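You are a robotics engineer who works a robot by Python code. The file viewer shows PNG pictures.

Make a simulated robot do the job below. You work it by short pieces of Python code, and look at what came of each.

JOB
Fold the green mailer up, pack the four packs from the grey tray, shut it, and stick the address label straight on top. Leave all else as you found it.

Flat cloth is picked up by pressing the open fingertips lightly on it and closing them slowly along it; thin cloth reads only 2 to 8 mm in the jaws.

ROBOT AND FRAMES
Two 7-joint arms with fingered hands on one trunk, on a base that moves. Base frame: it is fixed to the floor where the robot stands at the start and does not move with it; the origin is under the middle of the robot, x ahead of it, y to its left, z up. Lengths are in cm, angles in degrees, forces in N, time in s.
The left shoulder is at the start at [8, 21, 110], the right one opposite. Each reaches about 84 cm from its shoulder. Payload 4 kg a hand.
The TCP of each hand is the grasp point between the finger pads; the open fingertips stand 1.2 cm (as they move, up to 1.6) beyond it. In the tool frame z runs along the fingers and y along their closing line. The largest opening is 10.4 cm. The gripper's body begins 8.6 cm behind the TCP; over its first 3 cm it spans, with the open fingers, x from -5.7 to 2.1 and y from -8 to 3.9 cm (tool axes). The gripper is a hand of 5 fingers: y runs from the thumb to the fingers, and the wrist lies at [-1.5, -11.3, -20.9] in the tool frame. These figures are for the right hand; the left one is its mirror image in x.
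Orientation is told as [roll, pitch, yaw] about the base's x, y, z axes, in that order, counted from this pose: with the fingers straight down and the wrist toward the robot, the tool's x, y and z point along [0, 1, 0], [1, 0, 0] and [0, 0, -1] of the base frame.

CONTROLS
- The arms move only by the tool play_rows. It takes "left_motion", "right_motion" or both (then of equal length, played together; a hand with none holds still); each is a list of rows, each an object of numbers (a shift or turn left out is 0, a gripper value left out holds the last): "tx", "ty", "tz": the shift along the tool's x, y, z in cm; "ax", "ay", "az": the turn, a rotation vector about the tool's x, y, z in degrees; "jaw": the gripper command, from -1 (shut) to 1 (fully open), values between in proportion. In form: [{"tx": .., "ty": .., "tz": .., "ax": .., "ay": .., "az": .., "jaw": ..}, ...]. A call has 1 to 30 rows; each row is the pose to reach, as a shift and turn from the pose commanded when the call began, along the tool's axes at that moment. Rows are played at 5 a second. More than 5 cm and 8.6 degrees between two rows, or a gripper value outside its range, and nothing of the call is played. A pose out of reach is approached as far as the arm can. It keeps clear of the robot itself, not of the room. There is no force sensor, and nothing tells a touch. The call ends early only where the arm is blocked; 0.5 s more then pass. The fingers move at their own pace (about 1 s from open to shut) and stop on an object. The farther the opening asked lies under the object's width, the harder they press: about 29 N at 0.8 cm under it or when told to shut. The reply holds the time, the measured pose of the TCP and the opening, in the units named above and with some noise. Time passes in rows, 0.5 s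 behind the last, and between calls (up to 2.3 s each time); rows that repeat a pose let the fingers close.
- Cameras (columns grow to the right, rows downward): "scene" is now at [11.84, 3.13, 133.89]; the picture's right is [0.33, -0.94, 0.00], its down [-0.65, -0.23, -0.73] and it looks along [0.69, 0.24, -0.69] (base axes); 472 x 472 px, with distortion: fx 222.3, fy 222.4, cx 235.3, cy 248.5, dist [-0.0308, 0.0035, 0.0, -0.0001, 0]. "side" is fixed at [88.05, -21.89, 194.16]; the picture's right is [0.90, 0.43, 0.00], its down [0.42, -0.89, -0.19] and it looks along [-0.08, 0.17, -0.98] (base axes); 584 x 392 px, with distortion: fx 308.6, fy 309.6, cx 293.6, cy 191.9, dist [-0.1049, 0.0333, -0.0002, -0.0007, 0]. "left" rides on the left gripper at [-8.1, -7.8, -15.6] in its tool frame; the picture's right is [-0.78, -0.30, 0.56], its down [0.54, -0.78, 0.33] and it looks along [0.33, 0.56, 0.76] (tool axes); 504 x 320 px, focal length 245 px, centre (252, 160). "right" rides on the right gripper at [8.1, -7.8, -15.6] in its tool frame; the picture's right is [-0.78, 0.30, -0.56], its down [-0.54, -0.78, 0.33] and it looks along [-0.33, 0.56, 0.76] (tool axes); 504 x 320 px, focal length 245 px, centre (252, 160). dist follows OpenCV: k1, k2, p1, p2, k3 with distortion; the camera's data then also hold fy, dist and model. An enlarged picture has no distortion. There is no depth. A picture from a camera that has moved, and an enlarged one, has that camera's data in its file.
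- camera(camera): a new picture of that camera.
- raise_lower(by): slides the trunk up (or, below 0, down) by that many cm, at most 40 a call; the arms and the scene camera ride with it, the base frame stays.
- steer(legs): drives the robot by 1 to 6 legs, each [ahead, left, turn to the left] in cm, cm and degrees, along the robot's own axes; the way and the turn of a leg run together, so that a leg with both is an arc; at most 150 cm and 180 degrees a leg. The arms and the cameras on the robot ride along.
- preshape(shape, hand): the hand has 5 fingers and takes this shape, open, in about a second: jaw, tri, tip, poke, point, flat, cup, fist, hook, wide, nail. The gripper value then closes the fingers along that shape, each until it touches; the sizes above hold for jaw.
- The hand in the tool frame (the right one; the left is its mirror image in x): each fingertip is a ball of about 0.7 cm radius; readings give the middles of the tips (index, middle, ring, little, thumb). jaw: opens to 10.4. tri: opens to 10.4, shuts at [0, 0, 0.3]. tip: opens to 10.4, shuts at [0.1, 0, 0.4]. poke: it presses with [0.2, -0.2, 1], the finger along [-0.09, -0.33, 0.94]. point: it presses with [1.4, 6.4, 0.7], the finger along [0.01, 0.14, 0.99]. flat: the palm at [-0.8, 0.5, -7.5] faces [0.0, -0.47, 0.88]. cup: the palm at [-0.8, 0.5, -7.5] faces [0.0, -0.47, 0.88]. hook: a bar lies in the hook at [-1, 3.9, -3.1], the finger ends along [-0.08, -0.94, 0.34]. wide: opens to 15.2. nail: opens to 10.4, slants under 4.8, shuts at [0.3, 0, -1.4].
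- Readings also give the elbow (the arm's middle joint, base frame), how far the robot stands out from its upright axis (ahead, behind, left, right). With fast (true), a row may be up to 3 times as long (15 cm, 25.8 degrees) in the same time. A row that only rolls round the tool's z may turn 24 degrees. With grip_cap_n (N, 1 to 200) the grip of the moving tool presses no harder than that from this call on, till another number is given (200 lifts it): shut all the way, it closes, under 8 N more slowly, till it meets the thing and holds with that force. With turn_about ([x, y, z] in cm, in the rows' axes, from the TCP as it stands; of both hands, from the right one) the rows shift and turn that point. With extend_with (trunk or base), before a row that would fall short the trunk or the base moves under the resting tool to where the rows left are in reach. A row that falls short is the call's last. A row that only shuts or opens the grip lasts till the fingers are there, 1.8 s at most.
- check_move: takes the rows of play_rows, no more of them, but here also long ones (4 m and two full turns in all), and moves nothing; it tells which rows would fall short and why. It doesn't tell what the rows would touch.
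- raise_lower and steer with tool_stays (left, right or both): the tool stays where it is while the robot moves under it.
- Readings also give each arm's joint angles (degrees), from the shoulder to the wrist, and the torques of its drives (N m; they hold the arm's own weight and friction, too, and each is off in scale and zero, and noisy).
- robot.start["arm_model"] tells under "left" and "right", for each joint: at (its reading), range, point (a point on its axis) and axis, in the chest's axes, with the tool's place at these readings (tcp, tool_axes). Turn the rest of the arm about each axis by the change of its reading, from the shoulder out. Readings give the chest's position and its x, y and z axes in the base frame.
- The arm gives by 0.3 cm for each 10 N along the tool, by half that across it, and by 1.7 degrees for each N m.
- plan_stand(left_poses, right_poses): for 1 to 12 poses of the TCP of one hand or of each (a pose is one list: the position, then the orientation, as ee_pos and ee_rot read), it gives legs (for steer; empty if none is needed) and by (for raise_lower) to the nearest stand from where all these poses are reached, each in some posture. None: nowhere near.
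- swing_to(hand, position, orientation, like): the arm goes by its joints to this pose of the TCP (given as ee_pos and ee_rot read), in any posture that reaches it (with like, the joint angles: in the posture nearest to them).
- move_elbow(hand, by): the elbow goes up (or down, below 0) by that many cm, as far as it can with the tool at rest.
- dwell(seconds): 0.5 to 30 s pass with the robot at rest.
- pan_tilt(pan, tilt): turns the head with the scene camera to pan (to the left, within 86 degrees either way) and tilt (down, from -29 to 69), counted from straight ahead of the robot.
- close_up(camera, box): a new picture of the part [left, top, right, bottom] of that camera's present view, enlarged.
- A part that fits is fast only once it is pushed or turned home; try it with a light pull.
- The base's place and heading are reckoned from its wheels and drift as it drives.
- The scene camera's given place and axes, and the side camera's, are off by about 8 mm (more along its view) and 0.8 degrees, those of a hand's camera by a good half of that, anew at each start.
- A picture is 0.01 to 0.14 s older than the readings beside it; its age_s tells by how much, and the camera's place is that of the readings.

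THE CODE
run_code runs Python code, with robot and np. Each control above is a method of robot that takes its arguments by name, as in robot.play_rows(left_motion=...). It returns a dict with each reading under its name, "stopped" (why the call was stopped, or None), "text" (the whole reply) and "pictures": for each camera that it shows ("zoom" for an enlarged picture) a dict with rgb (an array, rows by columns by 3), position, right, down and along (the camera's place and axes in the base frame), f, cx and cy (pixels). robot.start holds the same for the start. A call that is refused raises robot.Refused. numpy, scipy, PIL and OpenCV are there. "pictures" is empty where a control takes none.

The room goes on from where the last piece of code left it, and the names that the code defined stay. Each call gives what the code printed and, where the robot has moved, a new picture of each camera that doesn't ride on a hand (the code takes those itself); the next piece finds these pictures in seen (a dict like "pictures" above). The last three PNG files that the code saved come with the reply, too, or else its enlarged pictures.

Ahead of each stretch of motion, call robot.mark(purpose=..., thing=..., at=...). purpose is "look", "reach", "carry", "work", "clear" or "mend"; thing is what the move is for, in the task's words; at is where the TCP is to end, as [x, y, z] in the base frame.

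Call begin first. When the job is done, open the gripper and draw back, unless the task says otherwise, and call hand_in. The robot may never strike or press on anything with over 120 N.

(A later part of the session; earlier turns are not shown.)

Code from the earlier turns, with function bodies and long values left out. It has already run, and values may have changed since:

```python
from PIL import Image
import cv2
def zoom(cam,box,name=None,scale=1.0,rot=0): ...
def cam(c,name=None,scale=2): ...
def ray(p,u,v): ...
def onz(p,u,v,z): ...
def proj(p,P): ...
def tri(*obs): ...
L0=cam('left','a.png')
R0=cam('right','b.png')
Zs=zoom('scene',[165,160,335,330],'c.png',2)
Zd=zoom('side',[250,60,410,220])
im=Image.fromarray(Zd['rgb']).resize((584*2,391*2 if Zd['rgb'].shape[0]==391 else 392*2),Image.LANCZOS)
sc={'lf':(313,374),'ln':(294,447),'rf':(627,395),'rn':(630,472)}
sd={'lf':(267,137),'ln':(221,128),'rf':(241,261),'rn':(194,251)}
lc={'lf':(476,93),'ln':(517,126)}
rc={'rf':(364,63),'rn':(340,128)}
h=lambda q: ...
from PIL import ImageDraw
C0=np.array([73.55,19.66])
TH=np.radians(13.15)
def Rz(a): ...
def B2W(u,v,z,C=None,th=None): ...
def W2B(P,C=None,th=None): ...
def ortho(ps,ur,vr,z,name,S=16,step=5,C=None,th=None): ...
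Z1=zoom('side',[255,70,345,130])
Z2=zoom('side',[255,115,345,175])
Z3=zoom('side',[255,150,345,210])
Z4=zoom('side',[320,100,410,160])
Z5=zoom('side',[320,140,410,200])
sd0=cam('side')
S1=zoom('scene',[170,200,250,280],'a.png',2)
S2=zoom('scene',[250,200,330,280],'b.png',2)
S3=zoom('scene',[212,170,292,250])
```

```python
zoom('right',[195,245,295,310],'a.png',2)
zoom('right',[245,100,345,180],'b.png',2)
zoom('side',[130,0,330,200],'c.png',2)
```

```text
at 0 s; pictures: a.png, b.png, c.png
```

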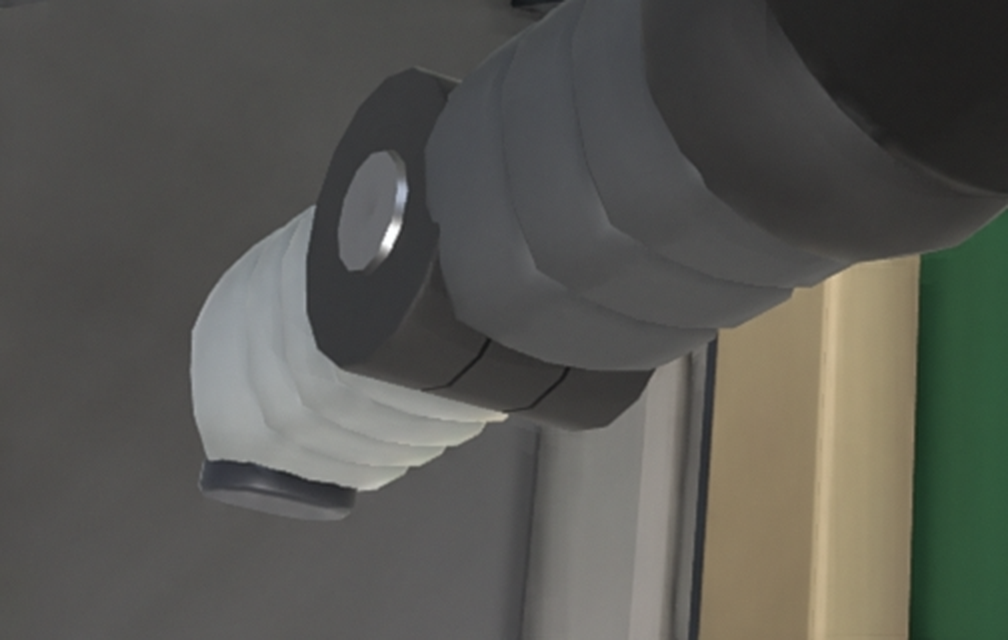

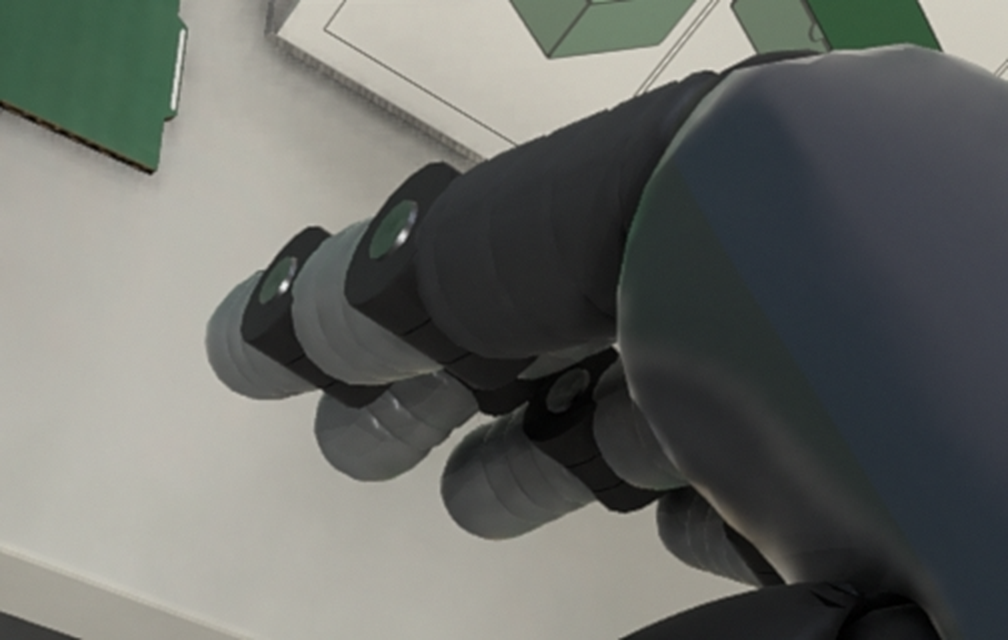

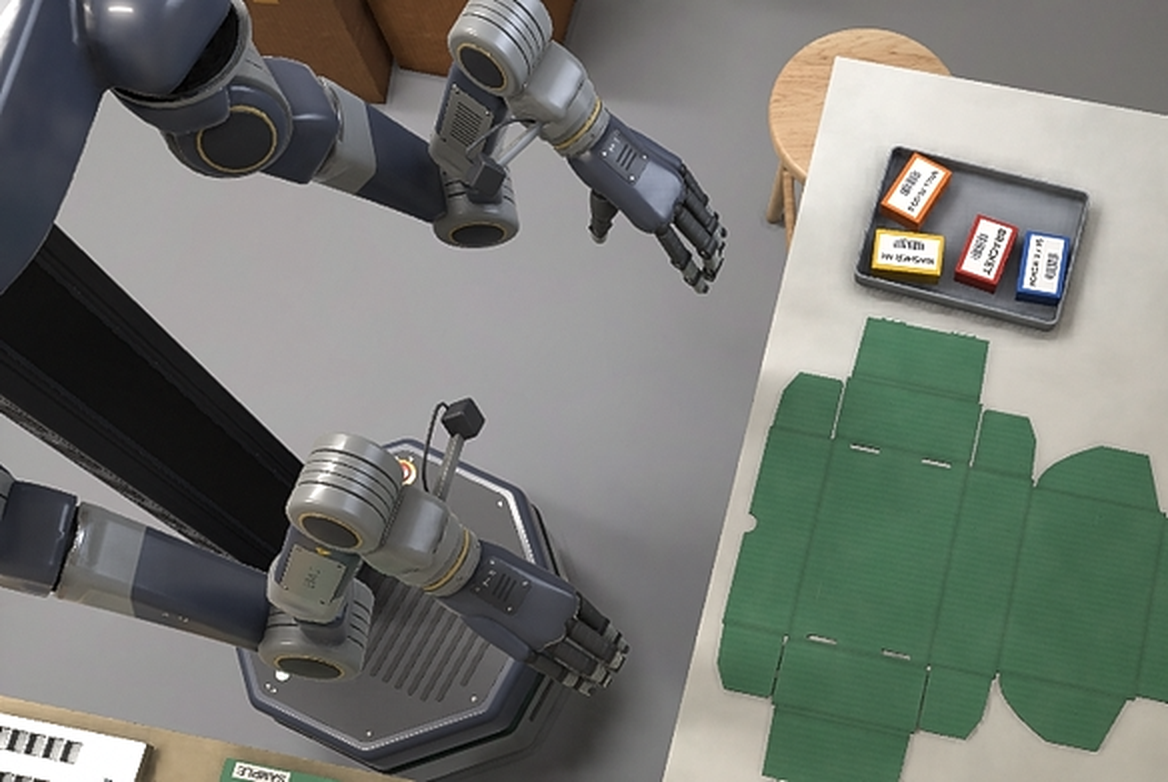

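```python
from scipy.spatial.transform import Rotation as Rot, Slerp
from scipy.optimize import least_squares
AM=robot.start['arm_model']
R00=np.array([[0,1,0],[1,0,0],[0,0,-1.]]).T
def rpy2R(r): return Rot.from_euler('xyz',r,degrees=True).as_matrix()@R00
def R2rpy(R): return Rot.from_matrix(R@R00.T).as_euler('xyz',degrees=True)
def fk(h,q,full=False):
    m=AM[h];R=np.eye(3);t=np.zeros(3);pts=[]
    for i in range(7):
        a=np.array(m['axis'][i]);a/=np.linalg.norm(a);p=np.array(m['point'][i])
        pts.append(R@p+t)
        Ri=Rot.from_rotvec(a*np.radians(q[i]-m['at'][i])).as_matrix()
        t=t+R@(p-Ri@p);R=R@Ri
    T=R@np.array(m['tcp'])+t;A=R@np.array(m['tool_axes']).T
    return (T,A,pts) if full else (T,A)
def ik(h,P,R,q0=None,tries=1,marg=4):
    rg=np.array(AM[h]['range']);lo=rg[:,0]+marg;hi=rg[:,1]-marg
    best=None
    for k in range(tries):
        qs=np.clip(np.array(AM[h]['at'] if q0 is None else q0,float),lo+.1,hi-.1) if k==0 else np.random.uniform(lo,hi)
        def f(q):
            T,A=fk(h,q)
            return np.r_[T-P,Rot.from_matrix(A@R.T).as_rotvec()*30,(q-qs)*0.002,(q-(lo+hi)/2)/(hi-lo)*0.1]
        s_=least_squares(f,qs,bounds=(lo,hi),max_nfev=60)
        e=np.linalg.norm(s_.fun[:6])
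        if best is None or e<best[1]: best=(s_.x,e)
        if e<0.1: break
    return best
def ori(yaw,pitch=0,roll=0):
    # in the table frame: roll about forward axis, pitch (+ = fingers swing forward/up), then yaw
    return Rz(np.radians(yaw))@Rot.from_euler('y',-pitch,degrees=True).as_matrix()@Rot.from_euler('x',roll,degrees=True).as_matrix()@R00
def keyposes():
    ft=np.array([0,10.5,-1.9]);K=[]
    def tip(n,h,p,R): K.append((n,h,np.array(p)-R@ft,R))
    K.append(('hold0','right',np.array([0,-4,81.5]),ori(30)))
    K.append(('hold1','right',np.array([-14,-4,81.5]),ori(45)))
    K.append(('rock','right',np.array([-17,-4,81.5]),Rot.from_euler('y',-20,degrees=True).as_matrix()@ori(30)))
    tip('front0','left',[-27,2,79],ori(-45,8));tip('front1','left',[-20,2,86],ori(-45,0))
    tip('back0','left',[-2,10,82],ori(-90));tip('back1','left',[-8,10,86],ori(-100))
    tip('side0','left',[-19,16,79],ori(-10,8));tip('side1','left',[-17,12,92],ori(-80,0))
    K.append(('pinchL','left',np.array([-14,11,83]),ori(-90)))
    tip('side0R','right',[-19,-16,79],ori(10,8))
    K.append(('pack','left',np.array([10,37,83]),ori(0)))
    K.append(('pack2','left',np.array([-5,43,83]),ori(20)))
    return K
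for ur,zs in [(-58,122),(-60,118),(-60,126),(-56,128)]:
    print(ur,zs)
    for n,hh,P,R in keyposes():
        q,e=ik(hh,P-np.array([ur,0,zs]),R,tries=3)
        print('  ',n,round(e,2),np.round(q).astype(int),'elbow',np.round(fk(hh,q,True)[2][3]+np.array([ur,0,zs])))
# board corners
sc0=robot.start['pictures']['scene']
Za=zoom('scene',[330,140,472,282]);Zb=zoom('side',[240,195,400,365])
print('board TL',W2B(tri((Za,49,58),(Zb,319,27))[0]),tri((Za,49,58),(Zb,319,27))[1])
print('board BR',W2B(tri((Za,408,382),(Zb,146,285))[0]),tri((Za,408,382),(Zb,146,285))[1])
```

```text
-58 122
   hold0 0.0 [-11  30  -5  70  12 -65 -16] elbow [-37. -19.  95.]
   hold1 0.0 [-12   8  -4  98  18 -74 -29] elbow [-48. -21.  92.]
   rock 0.0 [-26 -15  -3 109 -10 -40  -1] elbow [-59. -25.  93.]
   front0 0.0 [ 23 -45  -8 116  41 -57 -82] elbow [-71.  12. 102.]
   front1 0.0 [ 25 -23 -25 127  18 -81 -48] elbow [-63.  16.  95.]
   back0 0.0 [ 22  50 -28  39  58 -90 -96] elbow [-31.  30. 101.]
   back1 0.0 [  27   47  -33   54   60 -101  -96] elbow [-32.  31. 100.]
   side0 0.0 [ 29 -44  -7 116  32 -39 -55] elbow [-70.  10. 102.]
   side1 0.0 [  56   27  -42  100   60 -111  -68] elbow [-44.  32.  95.]
   pinchL 0.0 [ 33  28 -44  84  56 -94 -72] elbow [-40.  29.  95.]
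   side0R 0.0 [-23 -44   8 116  -1 -28  10] elbow [-71. -29. 102.]
   pack 0.0 [ 30  53 -29  40  32 -53 -15] elbow [-31.  33. 103.]
   pack2 0.0 [ 51  28 -30  80  14 -67   0] elbow [-43.  31.  95.]
-60 118
   hold0 0.0 [-11  36  -4  70  12 -70 -16] elbow [-37. -18.  93.]
   hold1 0.0 [-11  15  -4  99  19 -81 -27] elbow [-47. -20.  88.]
   rock 0.0 [-22  -9  -5 113  -6 -50  -6] elbow [-58. -24.  89.]
   front0 0.0 [ 23 -42 -11 123  36 -62 -73] elbow [-72.  13.  97.]
   front1 0.0 [ 30 -13 -33 129  18 -90 -39] elbow [-60.  18.  89.]
   back0 0.0 [ 20  55 -26  37  58 -93 -94] elbow [-30.  30.  99.]
   back1 0.0 [  25   52  -30   52   61 -104  -93] elbow [-32.  31.  98.]
   side0 0.0 [ 31 -41 -11 123  23 -47 -46] elbow [-70.  10.  97.]
   side1 0.0 [  52   36  -42   99   67 -111  -61] elbow [-43.  35.  93.]
   pinchL 0.0 [ 29  34 -41  83  59 -97 -68] elbow [-39.  30.  92.]
   side0R 0.0 [-19 -40  10 123   5 -38   2] elbow [-72. -28.  96.]
   pack 0.0 [ 28  59 -28  37  32 -56 -14] elbow [-31.  33. 101.]
   pack2 0.0 [ 49  34 -30  80  15 -72   3] elbow [-43.  33.  92.]
-60 126
   hold0 0.0 [-11  32  -4  59  13 -56 -19] elbow [-38. -19. 100.]
   hold1 0.0 [-11   9  -4  89  20 -66 -33] elbow [-49. -21.  96.]
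   rock 0.0 [-24 -12  -3 100  -8 -33  -3] elbow [-60. -24.  97.]
   front0 0.0 [ 26 -39 -10 107  42 -54 -85] elbow [-71.  12. 104.]
   front1 0.0 [ 27 -21 -25 118  19 -74 -51] elbow [-64.  16.  99.]
   back0 0.01 [  16   56  -21   19   55  -82 -107] elbow [-30.  28. 108.]
   back1 0.0 [  23   49  -30   41   58  -95 -103] elbow [-33.  30. 105.]
   side0 0.0 [ 30 -37  -9 106  33 -35 -56] elbow [-70.  11. 103.]
   side1 0.0 [  51   24  -39   93   55 -106  -75] elbow [-46.  30.  98.]
   pinchL 0.0 [ 30  29 -42  74  55 -88 -78] elbow [-41.  29.  99.]
   side0R 0.0 [-24 -38  10 107   0 -25   9] elbow [-71. -29. 103.]
   pack 0.01 [ 24  58 -27  21  36 -42 -22] elbow [-30.  32. 109.]
   pack2 0.0 [ 48  29 -31  71  14 -59   1] elbow [-44.  31.  99.]
-56 128
   hold0 0.0 [-11  24  -6  67  12 -55 -17] elbow [-38. -19. 100.]
   hold1 0.0 [-13   1  -3  93  19 -63 -32] elbow [-49. -22.  98.]
   rock 0.0 [-28 -19  -4 101 -18 -28   9] elbow [-58. -27. 100.]
   front0 0.0 [ 27 -45  -6 104  49 -52 -97] elbow [-68.  11. 108.]
   front1 0.0 [ 22 -31 -19 119  21 -67 -57] elbow [-64.  15. 103.]
   back0 0.0 [  22   45  -28   35   57  -84 -102] elbow [-30.  29. 106.]
   back1 0.0 [  29   41  -35   52   58  -96 -101] elbow [-33.  31. 104.]
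   side0 0.0 [ 27 -43  -4 104  46 -31 -69] elbow [-68.  11. 107.]
   side1 0.0 [  56   15  -38   99   49 -110  -82] elbow [-46.  27.  99.]
   pinchL 0.0 [ 37  20 -46  81  51 -88 -80] elbow [-42.  28.  99.]
   side0R 0.0 [-22 -44   6 104  -9 -17  17] elbow [-69. -29. 108.]
   pack 0.0 [ 31  48 -29  37  33 -46 -18] elbow [-31.  32. 107.]
   pack2 0.0 [ 53  21 -30  76  13 -58  -5] elbow [-43.  29.  99.]
board TL [ 13.02669294 -29.42102215 107.11907592] [0.34, 0.34]
board BR [ -3.42495411 -70.90923748  80.84774768] [0.66, 0.66]
at 0 s; pictures: 027_zoom.png, 028_zoom.png
```

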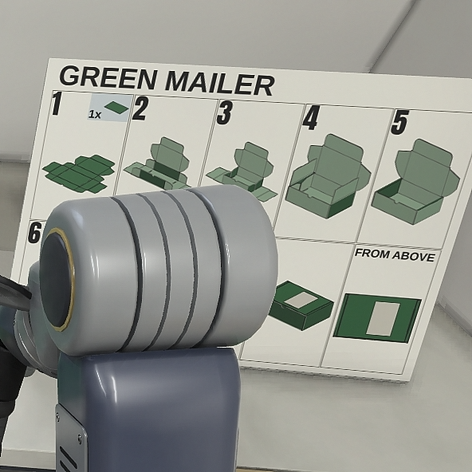

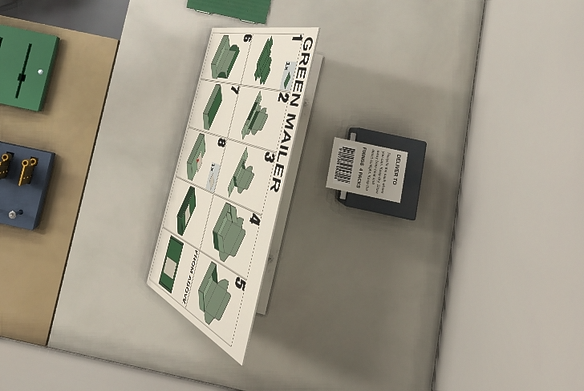

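```python
robot.mark(purpose='reach',thing='green mailer',at=list(B2W(-10,-18,107)))
r=robot.raise_lower(by=12)
r=robot.steer(legs=[[17.6,5.2,13.2]])
r=robot.pan_tilt(pan=0,tilt=55)
print(r['text'])
last=r
```

```text
clock: 5.3
left_ee_pos: [48.72, 49.09, 103.25]
left_ee_rot: [-0.2, 0.1, 12.9]
left_gripper_width: 10.36
left_shape: jaw
left_fingertips: [[-0.6, 5.77, 0.3], [1.21, 5.89, 0.42], [2.71, 6.03, 0.04], [4.28, 5.71, -1.85], [-0.07, -5.93, 0.25]]
left_joint angles: [56.5, 37.0, -25.8, 122.3, 37.1, -115.2, -2.2]
left_joint torques: [0.15, 8.54, 1.92, 2.6, 0.04, 0.79, -0.06]
left_elbow: [24.78, 45.04, 96.87]
right_ee_pos: [68.56, 13.93, 107.02]
right_ee_rot: [-0.2, 0.1, 13.1]
right_gripper_width: 10.34
right_shape: jaw
right_fingertips: [[0.6, 5.84, 0.34], [-1.09, 5.9, 0.42], [-2.85, 5.87, 0.09], [-4.27, 5.7, -1.88], [0.11, -5.89, 0.23]]
right_joint angles: [-18.7, 50.5, -6.8, 98.9, -10.3, -114.8, 17.4]
right_joint torques: [0.48, 11.81, 0.42, 3.73, -0.13, 0.87, -0.07]
right_elbow: [48.08, -0.34, 101.52]
trunk travel left (down, up): [-59.5, 24.5]
robot x, y, heading: [16.39, 7.15, 12.6]
stands out: [59.6, 27.0, 42.5, 29.1]
chest position: [16.99, 7.28, 122.0]
chest axes: [[0.9746, 0.2241, -0.0024], [-0.2241, 0.9746, -0.001], [0.0021, 0.0015, 1.0]]
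head pan, tilt: [0.1, 55.0]
at 5 s; pictures: scene, side
```

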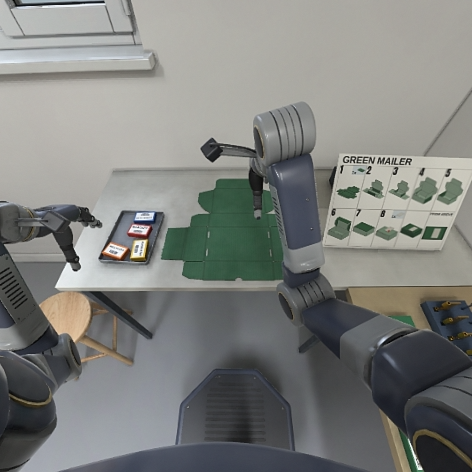

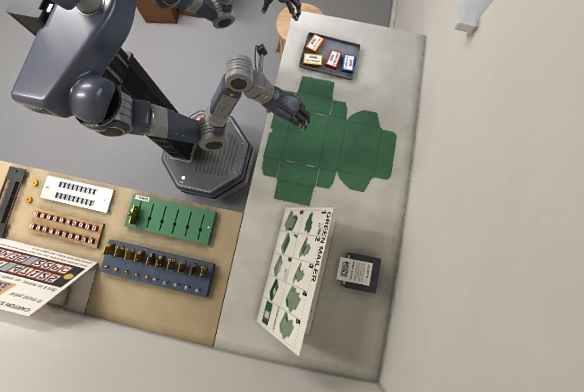

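```python
L1=cam('left','a.png');R1=cam('right','b.png');SC1=cam('scene')
zoom('scene',[320,185,400,255],'c.png',2)
```

```text
at 5 s; pictures: a.png, b.png, c.png
```

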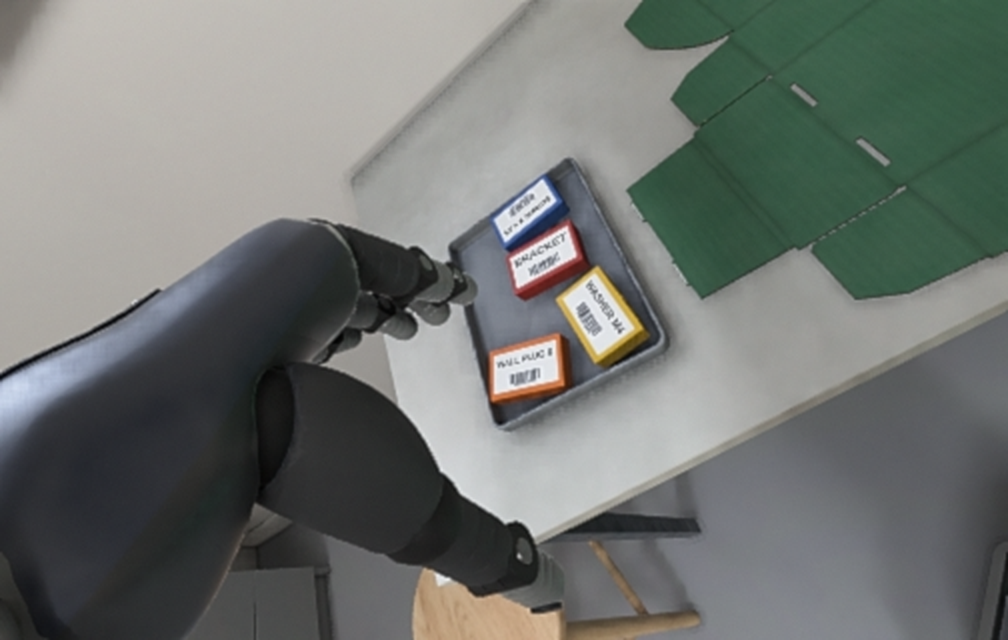

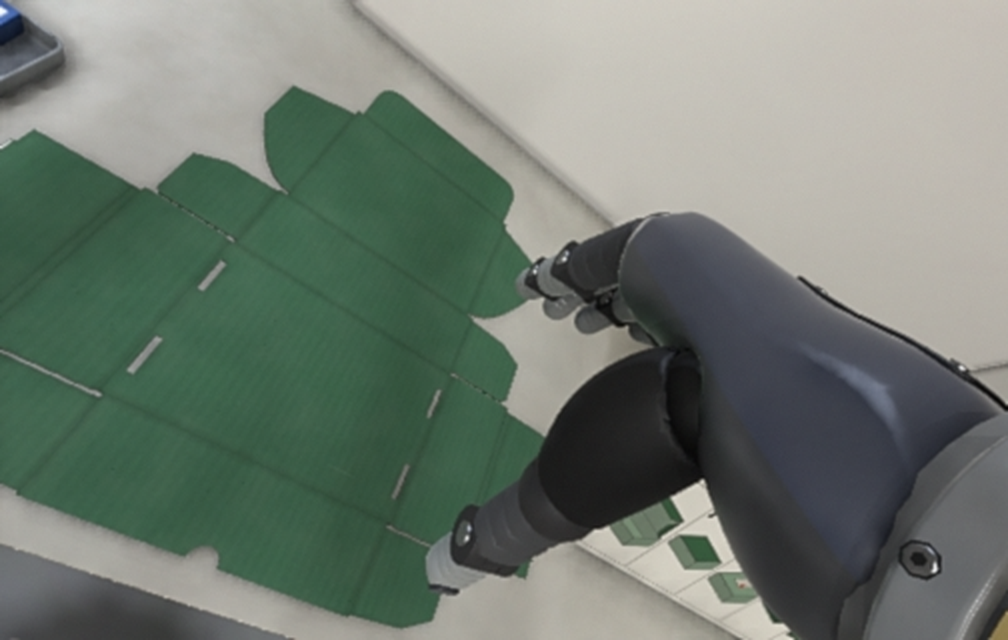

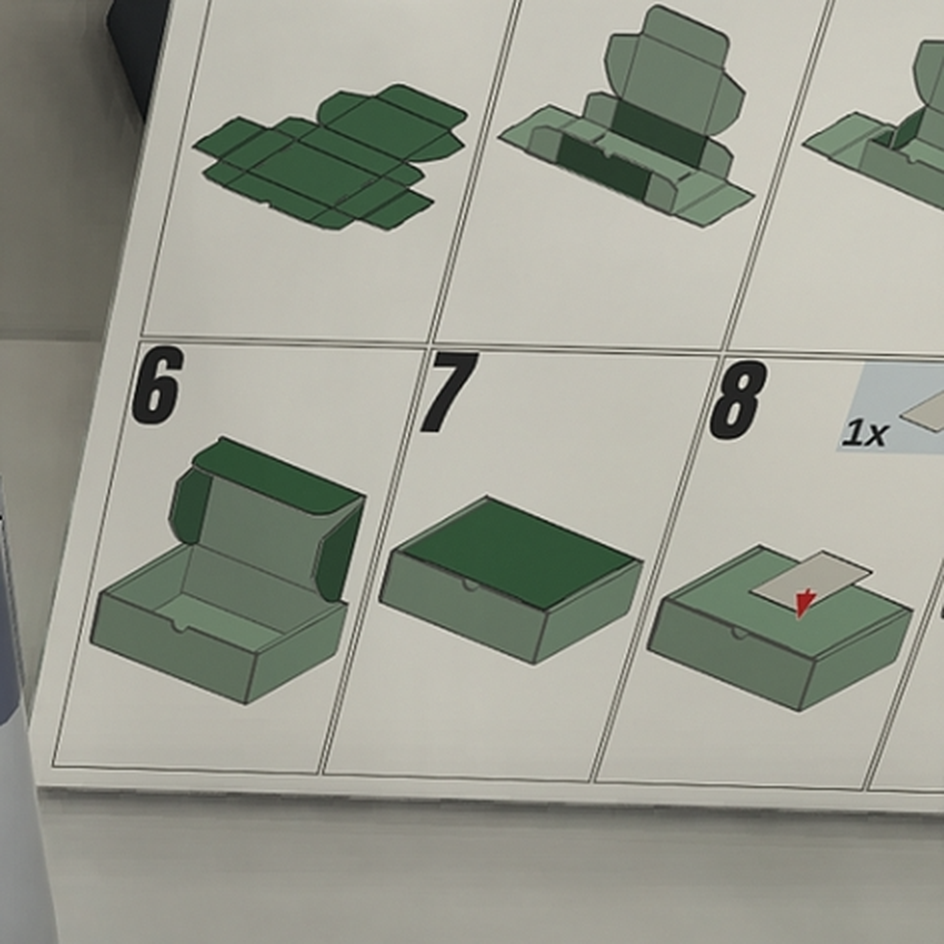

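```python
from scipy.ndimage import map_coordinates
Z6=zoom('scene',[150,170,290,310])
SEG=[((-14.45,1.8),(-14.45,10.6)),((-14.25,11.9),(-14.03,15.1)),((-13.75,16.1),(-12.95,17.6)),((-12.2,18.1),(-8.6,18.1)),
     ((-7.05,19.5),(-6.78,25.5)),((-6.3,26.05),(-5.6,26.05)),((-1.8,26.05),(1.8,26.05)),((6.78,25.5),(7.05,19.5)),((8.5,18.1),(12.1,18.1)),((12.8,17.6),(13.6,16.1)),((13.9,15.1),(14.1,12.8)),
     ((21.1,16.55),(25.3,16.55)),((26.0,16.0),(27.75,11.1)),((29.3,9.95),(32.5,9.95)),((35.1,7.3),(35.1,0))]
pts=[];nrm=[];sid=[]
for i,(a,b) in enumerate(SEG):
    a=np.array(a);b=np.array(b);d=(b-a)/np.linalg.norm(b-a);n=np.array([-d[1],d[0]])
    for t in np.linspace(0,1,max(2,int(np.linalg.norm(b-a)/0.8))):
        for sg in (1,-1):
            pts.append((a+(b-a)*t)*[1,sg]);nrm.append(n*[1,sg]);sid.append(i)
pts=np.array(pts);nrm=np.array(nrm);sid=np.array(sid)
def corr(p,e):
    A=np.array([p['right'],p['down'],p['along']]).T
    u_,_,vt=np.linalg.svd(A);A=u_@vt
    A2=A@Rot.from_rotvec(np.radians(e[3:6])).as_matrix()
    q=dict(p);q['position']=np.array(p['position'])+A@e[:3];q['right'],q['down'],q['along']=A2.T
    return q
views=[('left',L0,0),('right',R0,0),('scene',Zs,0),('side',Zd,0),('left',L1,1),('right',R1,1),('scene',Z6,1)]
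ci={'left':0,'right':1,'scene':2,'side':3}
def model(x,st,P):
    C=x[24:26]+(x[29:31] if st else 0);th=x[26]+(x[31] if st else 0)
    Q=np.c_[P*x[28],np.full(len(P),x[27])]
    return Q@Rz(np.radians(th)).T+np.r_[C,0]
x=np.zeros(32+len(SEG));x[24:29]=[73.55,19.66,13.15,80.5,1.0]
def green(p):
    f=p['rgb'].astype(float);return (f[...,1]-0.5*(f[...,0]+f[...,2]))
def find(x,W):
    obs=[]
    for c,p,st in views:
        q=corr(p,x[6*ci[c]:6*ci[c]+6]);g=green(p);P=pts+nrm*x[32:][sid][:,None]
        ts=np.linspace(-W,W,61);keep=[];uv=[]
        for j in range(len(P)):
            px=proj(q,model(x,st,P[j]+ts[:,None]*nrm[j]))
            if px.min()<2 or px[:,0].max()>g.shape[1]-3 or px[:,1].max()>g.shape[0]-3: continue
            v=map_coordinates(g,px[:,::-1].T,order=1);br=map_coordinates(p['rgb'].mean(2),px[-3:,::-1].T,order=1).mean()
            a,b=v[:5].mean(),v[-5:].mean()
            if a<15 or b>8 or br<125: continue
            k=np.argmax(v<(a+b)/2)
            if k==0: continue
            f=(v[k-1]-(a+b)/2)/(v[k-1]-v[k]);keep.append(j);uv.append(px[k-1]+(px[k]-px[k-1])*f)
        obs.append((np.array(keep),np.array(uv)))
    return obs
def res(x,obs):
    out=[]
    for (c,p,st),(k,uv) in zip(views,obs):
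        q=corr(p,x[6*ci[c]:6*ci[c]+6]);P=pts[k]+nrm[k]*x[32:][sid[k]][:,None];T=np.c_[-nrm[k][:,1],nrm[k][:,0]]
        a=proj(q,model(x,st,P));b=proj(q,model(x,st,P+T*0.1));d=b-a;d/=np.linalg.norm(d,axis=1)[:,None]
        out.append(((uv-a)[:,0]*d[:,1]-(uv-a)[:,1]*d[:,0])/0.7)
    pr=[x[0:3]/0.3,x[3:6]/0.3,x[6:9]/0.3,x[9:12]/0.3,x[12:15]/[.5,.5,.8],x[15:18]/0.5,x[18:21]/[.5,.5,.9],x[21:24]/0.5,x[29:31]/0.4,[x[31]/0.4],x[32:]/0.1]
    return np.concatenate(out+pr)
for W in (1.4,0.9,0.7):
    obs=find(x,W);s_=least_squares(res,x,args=(obs,),loss='soft_l1');x=s_.x
    print([len(o[0]) for o in obs],np.median(np.abs(s_.fun)))
np.set_printoptions(precision=2,suppress=True,linewidth=150)
print(x[:24].reshape(4,6));print(x[24:32],x[28]*100);print(x[32:])
print(np.sqrt(np.diag(np.linalg.inv(s_.jac.T@s_.jac)))[24:32])
```

```text
[43, 49, 124, 141, 44, 89, 92] 0.15064708894391776
[54, 49, 128, 142, 45, 95, 91] 0.14231658770111083
[54, 49, 129, 142, 45, 96, 91] 0.13944274238944998
[[ 0.69 -0.32  0.15 -0.68 -0.36  0.32]
 [-0.23  0.14 -0.35 -0.04  0.25 -0.07]
 [ 0.68 -0.23  1.13 -0.08 -0.63 -0.39]
 [-0.02  0.07 -0.1   0.08  0.   -0.42]]
[73.23 19.74 13.7  80.64  1.    0.18 -0.32 -0.4 ] 99.89021632441163
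[-0.01 -0.05 -0.04 -0.    0.04  0.05  0.03 -0.05 -0.02 -0.01 -0.06 -0.05  0.05 -0.05  0.03]
[0.24 0.26 0.18 0.33 0.   0.1  0.05 0.06]
at 5 s; pictures: 037_zoom.png
```

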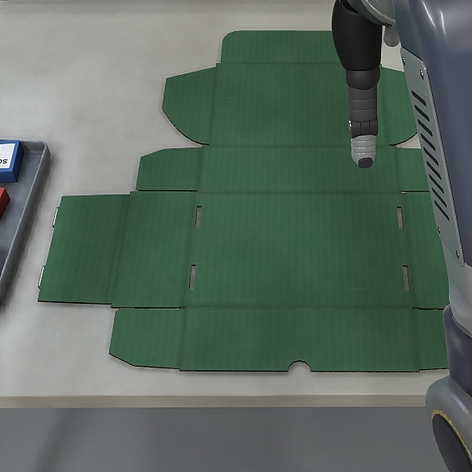

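```python
XB=x.copy()
C0=x[24:26]+x[29:31]; TH=np.radians(x[26]+x[31])
def fix(c,p):
    q=corr(p,XB[6*ci[c]:6*ci[c]+6])
    if c=='side':
        Rr=Rz(np.radians(XB[31]));c0=np.r_[XB[24:26],0]
        q['position']=Rr@(q['position']-c0)+c0+np.r_[XB[29:31],0]
        for k in('right','down','along'): q[k]=Rr@q[k]
    # into the table frame
    q['position']=W2B(q['position'])
    for k in('right','down','along'): q[k]=Rz(-TH)@q[k]
    return q
def save(p,name,scale=2):
    im=Image.fromarray(p['rgb']); im.resize((int(im.width*scale),int(im.height*scale)),Image.LANCZOS).save(name)
def tcam(c,name=None,scale=2): return fix(c,cam(c,name,scale))
def tzoom(c,box,name=None,scale=2): return fix(c,zoom(c,box,name,scale))
def torth(ps,ur,vr,z,name,S=16,step=5): return ortho(ps,ur,vr,z,name,S,step,C=np.zeros(2),th=0.0)
def meas(h,r=None):
    r=last if r is None else r
    return W2B(r[h+'_ee_pos']),Rz(-TH)@rpy2R(r[h+'_ee_rot'])
CMD={};JAW={'left':1.0,'right':1.0}
def sync(hs=('left','right')):
    for h_ in hs: CMD[h_]=meas(h_)
sync()
def interp(h,wps,v=3.5,w=7.5,P0=None,R0=None,j0=None):
    # wps: list of dict/tuples (P,R,jaw[,n rows])
    P0=CMD[h][0] if P0 is None else P0;R0=CMD[h][1] if R0 is None else R0;j0=JAW[h] if j0 is None else j0
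    out=[]
    for wp in wps:
        P,R,j=wp[:3];P=P0 if P is None else np.array(P,float);R=R0 if R is None else R;j=j0 if j is None else j
        rv=Rot.from_matrix(R0.T@R).as_rotvec()
        n=wp[3] if len(wp)>3 else 1
        n=max(n,int(np.ceil(np.linalg.norm(P-P0)/v-1e-6)),int(np.ceil(np.degrees(np.linalg.norm(rv))/w-1e-6)))
        for k in range(1,n+1):
            t=k/n;out.append((P0+(P-P0)*t,R0@Rot.from_rotvec(rv*t).as_matrix(),j0+(j-j0)*t))
        P0,R0,j0=P,R,j
    return out
def torows(h,seq):
    P0,R0=CMD[h];rows=[]
    for P,R,j in seq:
        t=R0.T@(P-P0);a=np.degrees(Rot.from_matrix(R0.T@R).as_rotvec())
        rows.append(dict(tx=float(t[0]),ty=float(t[1]),tz=float(t[2]),ax=float(a[0]),ay=float(a[1]),az=float(a[2]),jaw=float(np.clip(j,-1,1))))
    return rows
def tips(h,r=None):
    r=last if r is None else r
    P,R=meas(h,r);return np.array(r[h+'_fingertips'])@R.T+P
def show(hs=('left','right')):
    for h_ in hs:
        P,R=meas(h_)
        print(h_,'pos',P,'err',P-CMD[h_][0],'rerr',np.degrees(Rot.from_matrix(R@CMD[h_][1].T).as_rotvec()),'w',last[h_+'_gripper_width'],'\n   q',np.array(last[h_+'_joint angles']),'tq',np.array(last[h_+'_joint torques']))
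def play(left=None,right=None,quiet=False,**kw):
    global last
    S={k:v for k,v in (('left',left),('right',right)) if v}
    n=max(len(v) for v in S.values())
    for k in S: S[k]=list(S[k])+[S[k][-1]]*(n-len(S[k]))
    for i in range(0,n,30):
        a={k+'_motion':torows(k,v[i:i+30]) for k,v in S.items()}
        last=robot.play_rows(**a,**kw)
        for k,v in S.items():
            e=v[i:i+30][-1];CMD[k]=(e[0].copy(),e[1].copy());JAW[k]=e[2]
        if last['stopped']:
            print('STOPPED',last['stopped']);print(last['text']);break
    if not quiet: show(list(S))
    return last
def check(left=None,right=None):
    S={k:v for k,v in (('left',left),('right',right)) if v}
    n=max(len(v) for v in S.values())
    for k in S:
        S[k]=list(S[k])+[S[k][-1]]*(n-len(S[k]))
        if n>30: S[k]=[S[k][int(round(i))] for i in np.linspace(0,n-1,30)]
    print(robot.check_move(**{k+'_motion':torows(k,v) for k,v in S.items()})['text'])
def mark(purpose,thing,P): robot.mark(purpose=purpose,thing=thing,at=[float(round(a,1)) for a in B2W(*P)])
def shape(h,s_):
    global last
    last=robot.preshape(shape=s_,hand=h);JAW[h]=1.0
    print(h,s_,last[h+'_gripper_width'],last[h+'_fingertips'])
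print(CMD)
zz=fix('scene',Z6)
for px in [(5,396),(200,396.5),(420,396.5)]: print('edge',onz(zz,*px,80.44))
seq=interp('right',[((-2.5,-3,90),ori(20),0.0),((-2.5,-3,84),ori(25),0.0),((-2.5,-3,82.7),ori(25),0.0,2)])
check(right=seq)
mark('reach','green mailer',(-2.5,-3,82.7))
play(right=seq);print(last['pictures'].keys());print(tips('right'))
shape('left','flat')
R2=cam('right','a.png');cam('left','b.png')
```

```text
{'left': (array([-17.2 ,  34.56, 103.25]), array([[ 0.01,  1.  , -0.  ],
       [ 1.  , -0.01, -0.  ],
       [-0.  , -0.  , -1.  ]])), 'right': (array([ -5.98,  -4.22, 107.02]), array([[ 0.,  1., -0.],
       [ 1., -0., -0.],
       [-0., -0., -1.]]))}
edge [-17.09  27.    80.44]
edge [-17.05   9.05  80.44]
edge [-16.95 -11.13  80.44]
every row is in reach
right fingertips at the last pose, as now bent (base frame): [[75.7, 19.9, 82.5], [76.9, 18.6, 82.4], [77.9, 17.3, 82.8], [78.7, 16.0, 84.7], [66.9, 12.2, 82.6]]
right pos [-2.76 -3.05 82.89] err [-0.26 -0.05  0.19] rerr [ 0.31  0.04 -0.3 ] w 5.17 
   q [-11.6  24.6  -6.1  81.    7.4 -68.6  -7.2] tq [ 0.72 10.66  0.54  6.7   0.27  0.9  -0.09]
dict_keys([])
[[ 0.08 -1.09 82.45]
 [ 0.66 -2.64 82.54]
 [ 1.47 -4.13 82.84]
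 [ 2.2  -5.43 84.14]
 [-5.92 -4.48 82.53]]
left flat 0.01 [[-1.08, 9.16, -2.04], [1.07, 10.21, -1.33], [3.2, 9.17, -1.78], [5.26, 6.98, -2.96], [-4.67, 5.28, -4.42]]
at 9 s; pictures: scene, side, a.png, b.png
```

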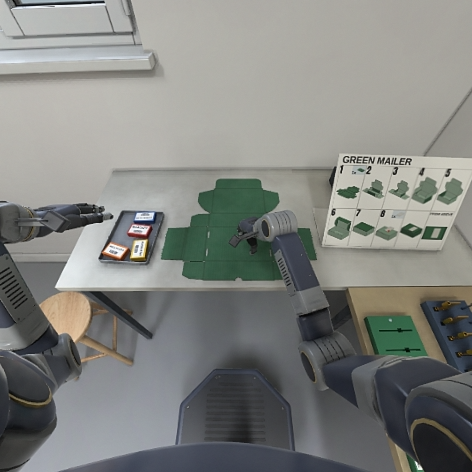

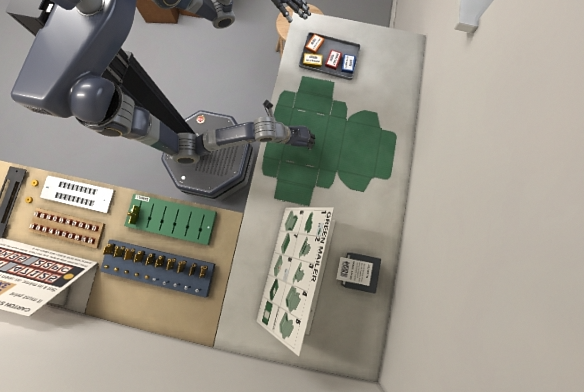

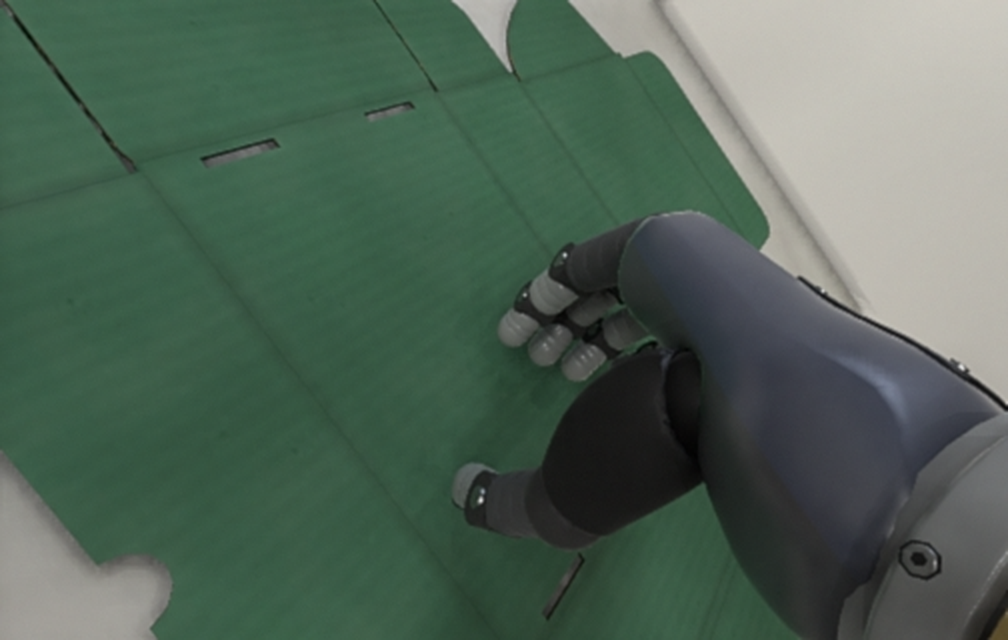

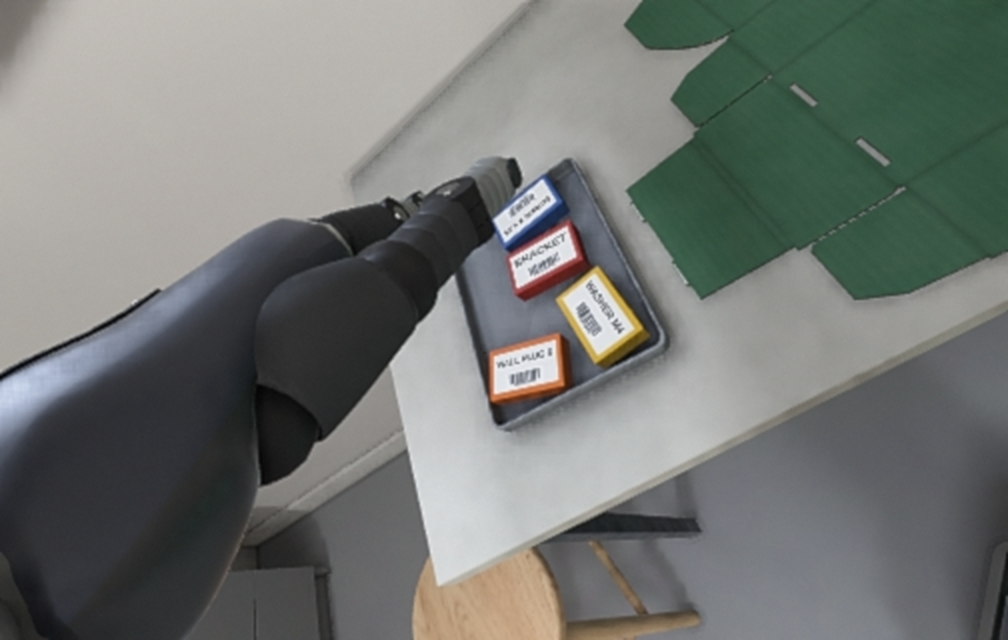

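```python
zoom('scene',[0,170,130,300],'a.png',2)
zoom('side',[240,95,330,165],'b.png',2)
# the tracked command is about 0.3 cm off the reading: take the reading as the command
sync(['right'])
def jac(h,q):
    T,A,pts=fk(h,q,True);J=np.zeros((6,7))
    for i in range(7):
        d=np.array(q,float);d[i]+=0.01;T2,A2=fk(h,d)
        J[:3,i]=(T2-T)/100/np.radians(0.01);J[3:,i]=Rot.from_matrix(A2@A.T).as_rotvec()/np.radians(0.01)
    return J
def force(h,r0,r1=None):
    r1=last if r1 is None else r1
    J=jac(h,r1[h+'_joint angles']);dt=np.array(r1[h+'_joint torques'])-np.array(r0[h+'_joint torques'])
    return -np.linalg.lstsq(J[:3].T,dt,rcond=None)[0]
mark('reach','green mailer',(-2.5,-3,81.5))
r0=None
for z in (82.2,81.85,81.55,81.3,81.05):
    play(right=interp('right',[((-2.5,-3,z),ori(25),0.0)]))
    if r0 is None: r0=last
    F=force('right',r0);print(z,'F',F,tips('right')[:,2])
    if F[2]>3 or meas('right')[0][2]-z>0.15: break
```

```text
right pos [-2.38 -3.06 82.2 ] err [ 0.12 -0.06  0.  ] rerr [-0.31  0.19  0.1 ] w 5.17 
   q [-11.6  24.9  -6.3  79.3   7.4 -67.5  -7.9] tq [ 0.3   9.73  0.54  7.14  0.16  0.86 -0.06]
82.2 F [-0. -0. -0.] [81.73 81.84 82.15 83.47 81.87]
right pos [-2.47 -3.11 81.73] err [ 0.03 -0.11 -0.12] rerr [-0.31  0.19  0.1 ] w 5.17 
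   q [-11.6  24.6  -6.3  78.9   7.4 -66.8  -8. ] tq [ 0.24  9.97  0.59  7.15  0.19  0.91 -0.04]
81.85 F [-0.51 -0.25  0.04] [81.26 81.37 81.68 83.   81.4 ]
right pos [-2.49 -3.03 81.6 ] err [ 0.01 -0.03  0.05] rerr [-0.27  0.1   0.1 ] w 5.17 
   q [-11.6  24.5  -6.3  78.6   7.4 -66.3  -8. ] tq [ 0.66  9.58  0.69  6.91  0.18  0.77 -0.09]
81.55 F [-0.19  0.54  0.44] [81.14 81.24 81.56 82.87 81.26]
right pos [-2.43 -3.01 81.56] err [ 0.07 -0.01  0.26] rerr [-0.09 -0.04  0.2 ] w 5.16 
   q [-11.6  24.4  -6.3  78.4   7.5 -65.8  -8.1] tq [ 0.75  8.68  0.64  4.8   0.05  0.37 -0.17]
81.3 F [-3.69 -0.53  5.97] [81.2  81.21 81.52 82.84 81.21]
at 12 s; pictures: scene, side, a.png, b.png
```

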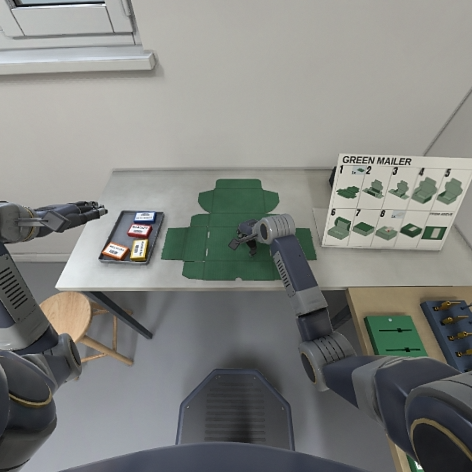

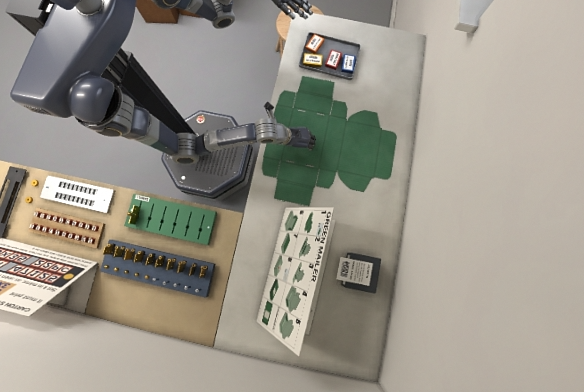

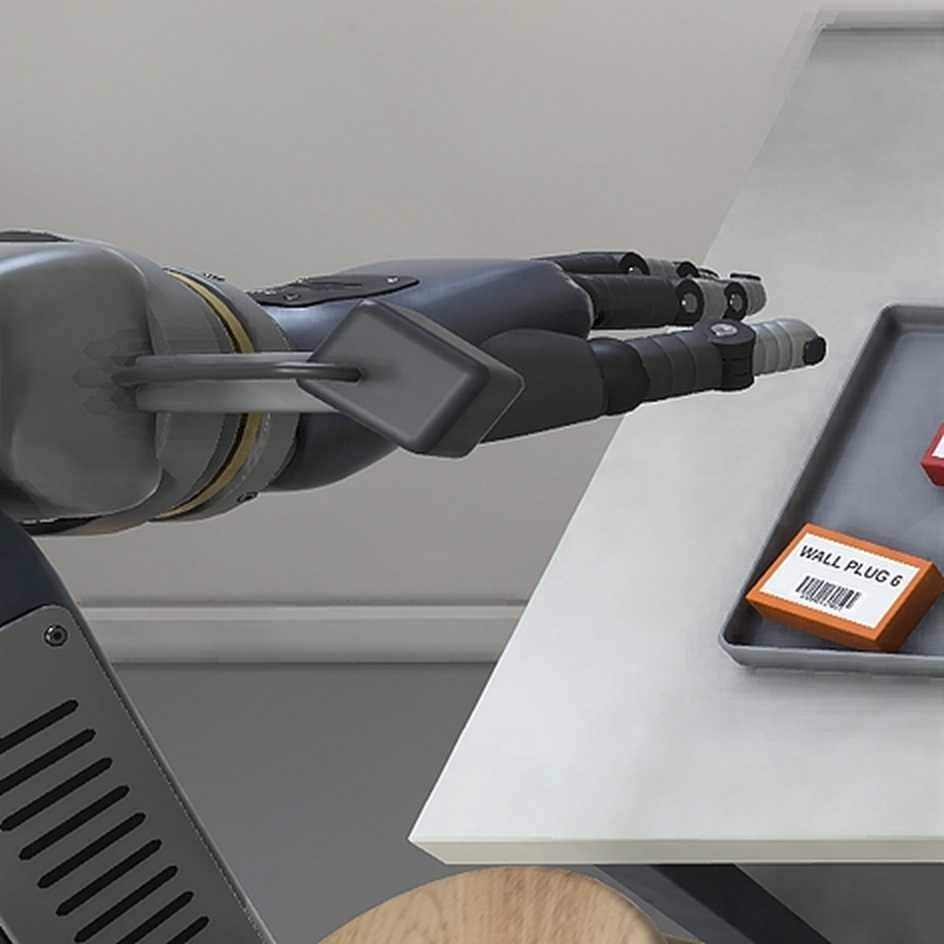

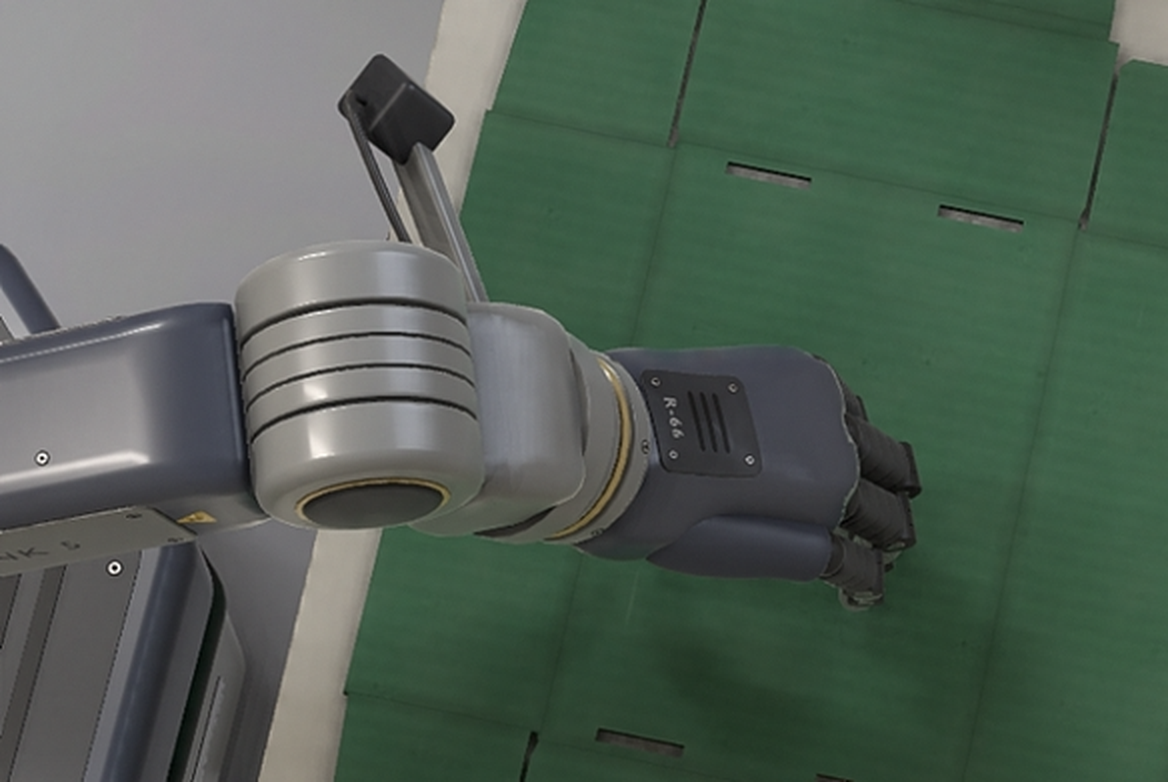

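```python
ZS=80.5;ZT=80.3
mark('carry','green mailer',(-17,-3,81.4))
play(right=interp('right',[((-3.3,-3,81.35),ori(25),0.0),((-7.5,-3,81.35),ori(25),0.0,3)]))
print(force('right',r0),tips('right'))
Zq=tzoom('side',[240,60,400,220]);torth([Zq],(-35,40),(-30,30),ZS,'a.png',S=12)
```

```text
right pos [-7.37 -3.19 81.45] err [ 0.13 -0.19  0.1 ] rerr [-0.22  0.01  0.2 ] w 4.66 
   q [-12.5  15.9  -7.1  89.6   5.4 -68.5  -5.8] tq [ 0.12  7.26  0.25  5.17  0.19  0.34 -0.1 ]
[ 0.4  -0.37  5.04] [[-4.62 -1.28 81.05]
 [-4.06 -2.91 81.02]
 [-3.12 -4.23 81.41]
 [-2.38 -5.51 82.73]
 [-9.81 -4.3  81.19]]
at 13 s; pictures: scene, side, a.png
```

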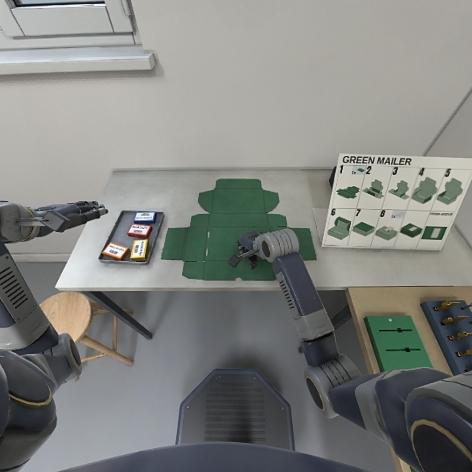

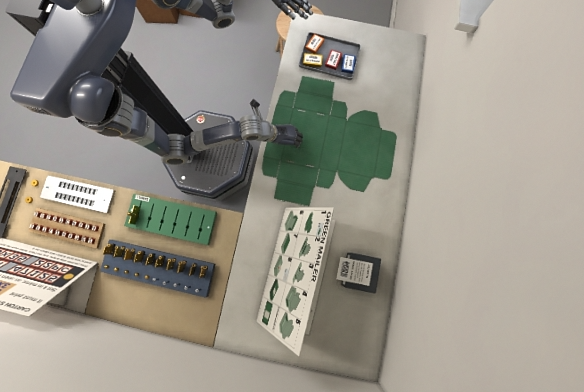

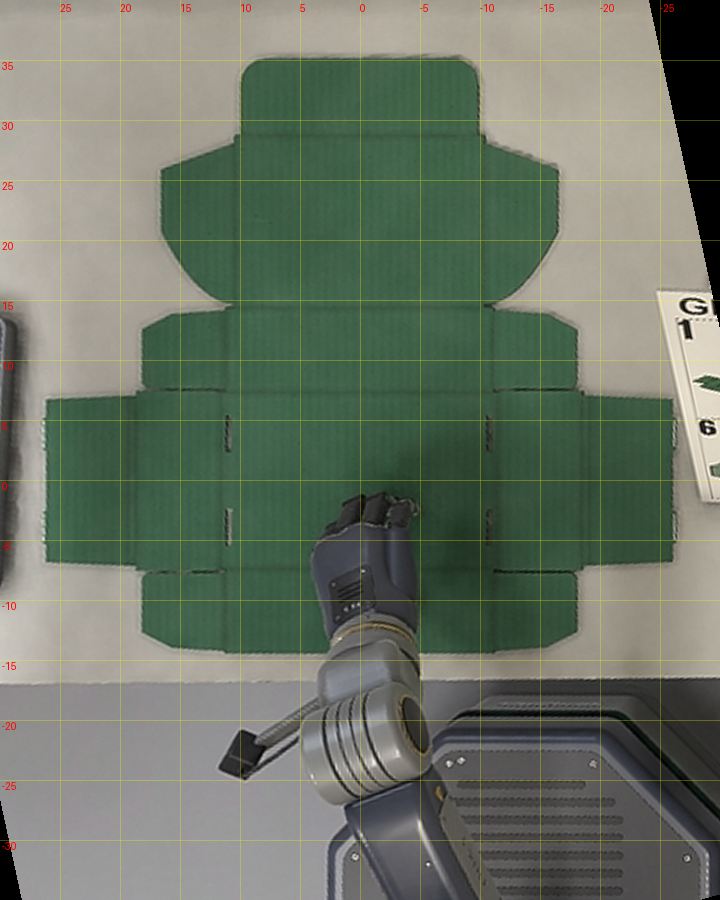

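```python
LOG=[('slide',last)]
FT={'left':np.array(last['left_fingertips']),'right':np.array(r0['right_fingertips'])}
FLATL=FT['left'].copy();JAW0R=FT['right'].copy()
print(JAW0R)
def at(tipv,p,R): return np.array(p,float)-R@np.array(tipv,float)
RL=ori(0,-10);RR=ori(-10,-8)
sl=interp('left',[(at(FLATL[1],(8.4,22.3,85),RL),RL,1.0),(at(FLATL[1],(8.4,22.3,81.6),RL),RL,1.0,3)])
sr=interp('right',[((-7,-4,84),ori(22,-1),0.0),(at(JAW0R[1],(8.4,-21.3,84.5),RR),RR,0.0,len(sl)-4),(at(JAW0R[1],(8.4,-21.3,81.6),RR),RR,0.0,3)])
print(len(sl),len(sr));check(sl,sr)
mark('mend','green mailer',sr[-1][0])
play(sl,sr);rA=last;LOG.append(('free',last))
print(tips('left'),tips('right'))
Zq=tzoom('side',[240,60,400,220]);torth([Zq],(-35,40),(-35,35),ZS+1,'a.png',S=12)
cam('left','b.png');cam('right','c.png')
```

```text
[[ 0.59  3.4   0.45]
 [-1.06  3.28  0.35]
 [-2.75  3.4   0.04]
 [-4.23  3.52 -1.27]
 [ 0.02 -3.46  0.35]]
11 11
every row is in reach
left fingertips at the last pose, as now bent (base frame): [[75.6, 40.6, 82.0], [76.3, 43.1, 81.6], [75.1, 44.9, 82.3], [72.5, 46.6, 83.7], [73.2, 37.0, 85.2]]
right fingertips at the last pose, as now bent (base frame): [[86.4, 2.3, 81.5], [86.4, 0.6, 81.5], [86.9, -1.0, 81.9], [87.3, -2.4, 83.2], [80.6, 1.4, 82.4]]
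left pos [-2.47 21.24 81.56] err [-0.05  0.01 -0.01] rerr [-0.   0.1  0.2] w 0.01 
   q [ 29.5  31.3 -42.2  80.1  14.6 -77.1  13.7] tq [ 0.39  9.84  2.32  6.23 -0.21  0.61 -0.08]
right pos [  5.67 -19.72  82.19] err [ 0.24 -0.02 -0.21] rerr [-0.18  0.13  0.03] w 5.22 
   q [ -1.5  39.9   1.8  60.   -6.2 -71.2   9.9] tq [ 0.44 12.92  0.27  7.05  0.    0.69 -0.06]
[[ 7.08 20.22 81.92]
 [ 8.35 22.35 81.57]
 [ 7.54 24.52 82.19]
 [ 5.43 26.75 83.63]
 [ 3.9  17.13 85.16]] [[  8.93 -19.73  81.34]
 [  8.63 -21.35  81.28]
 [  8.5  -23.01  81.68]
 [  8.55 -24.52  82.97]
 [  2.28 -19.22  82.45]]
at 17 s; pictures: scene, side, a.png, b.png, c.png
```

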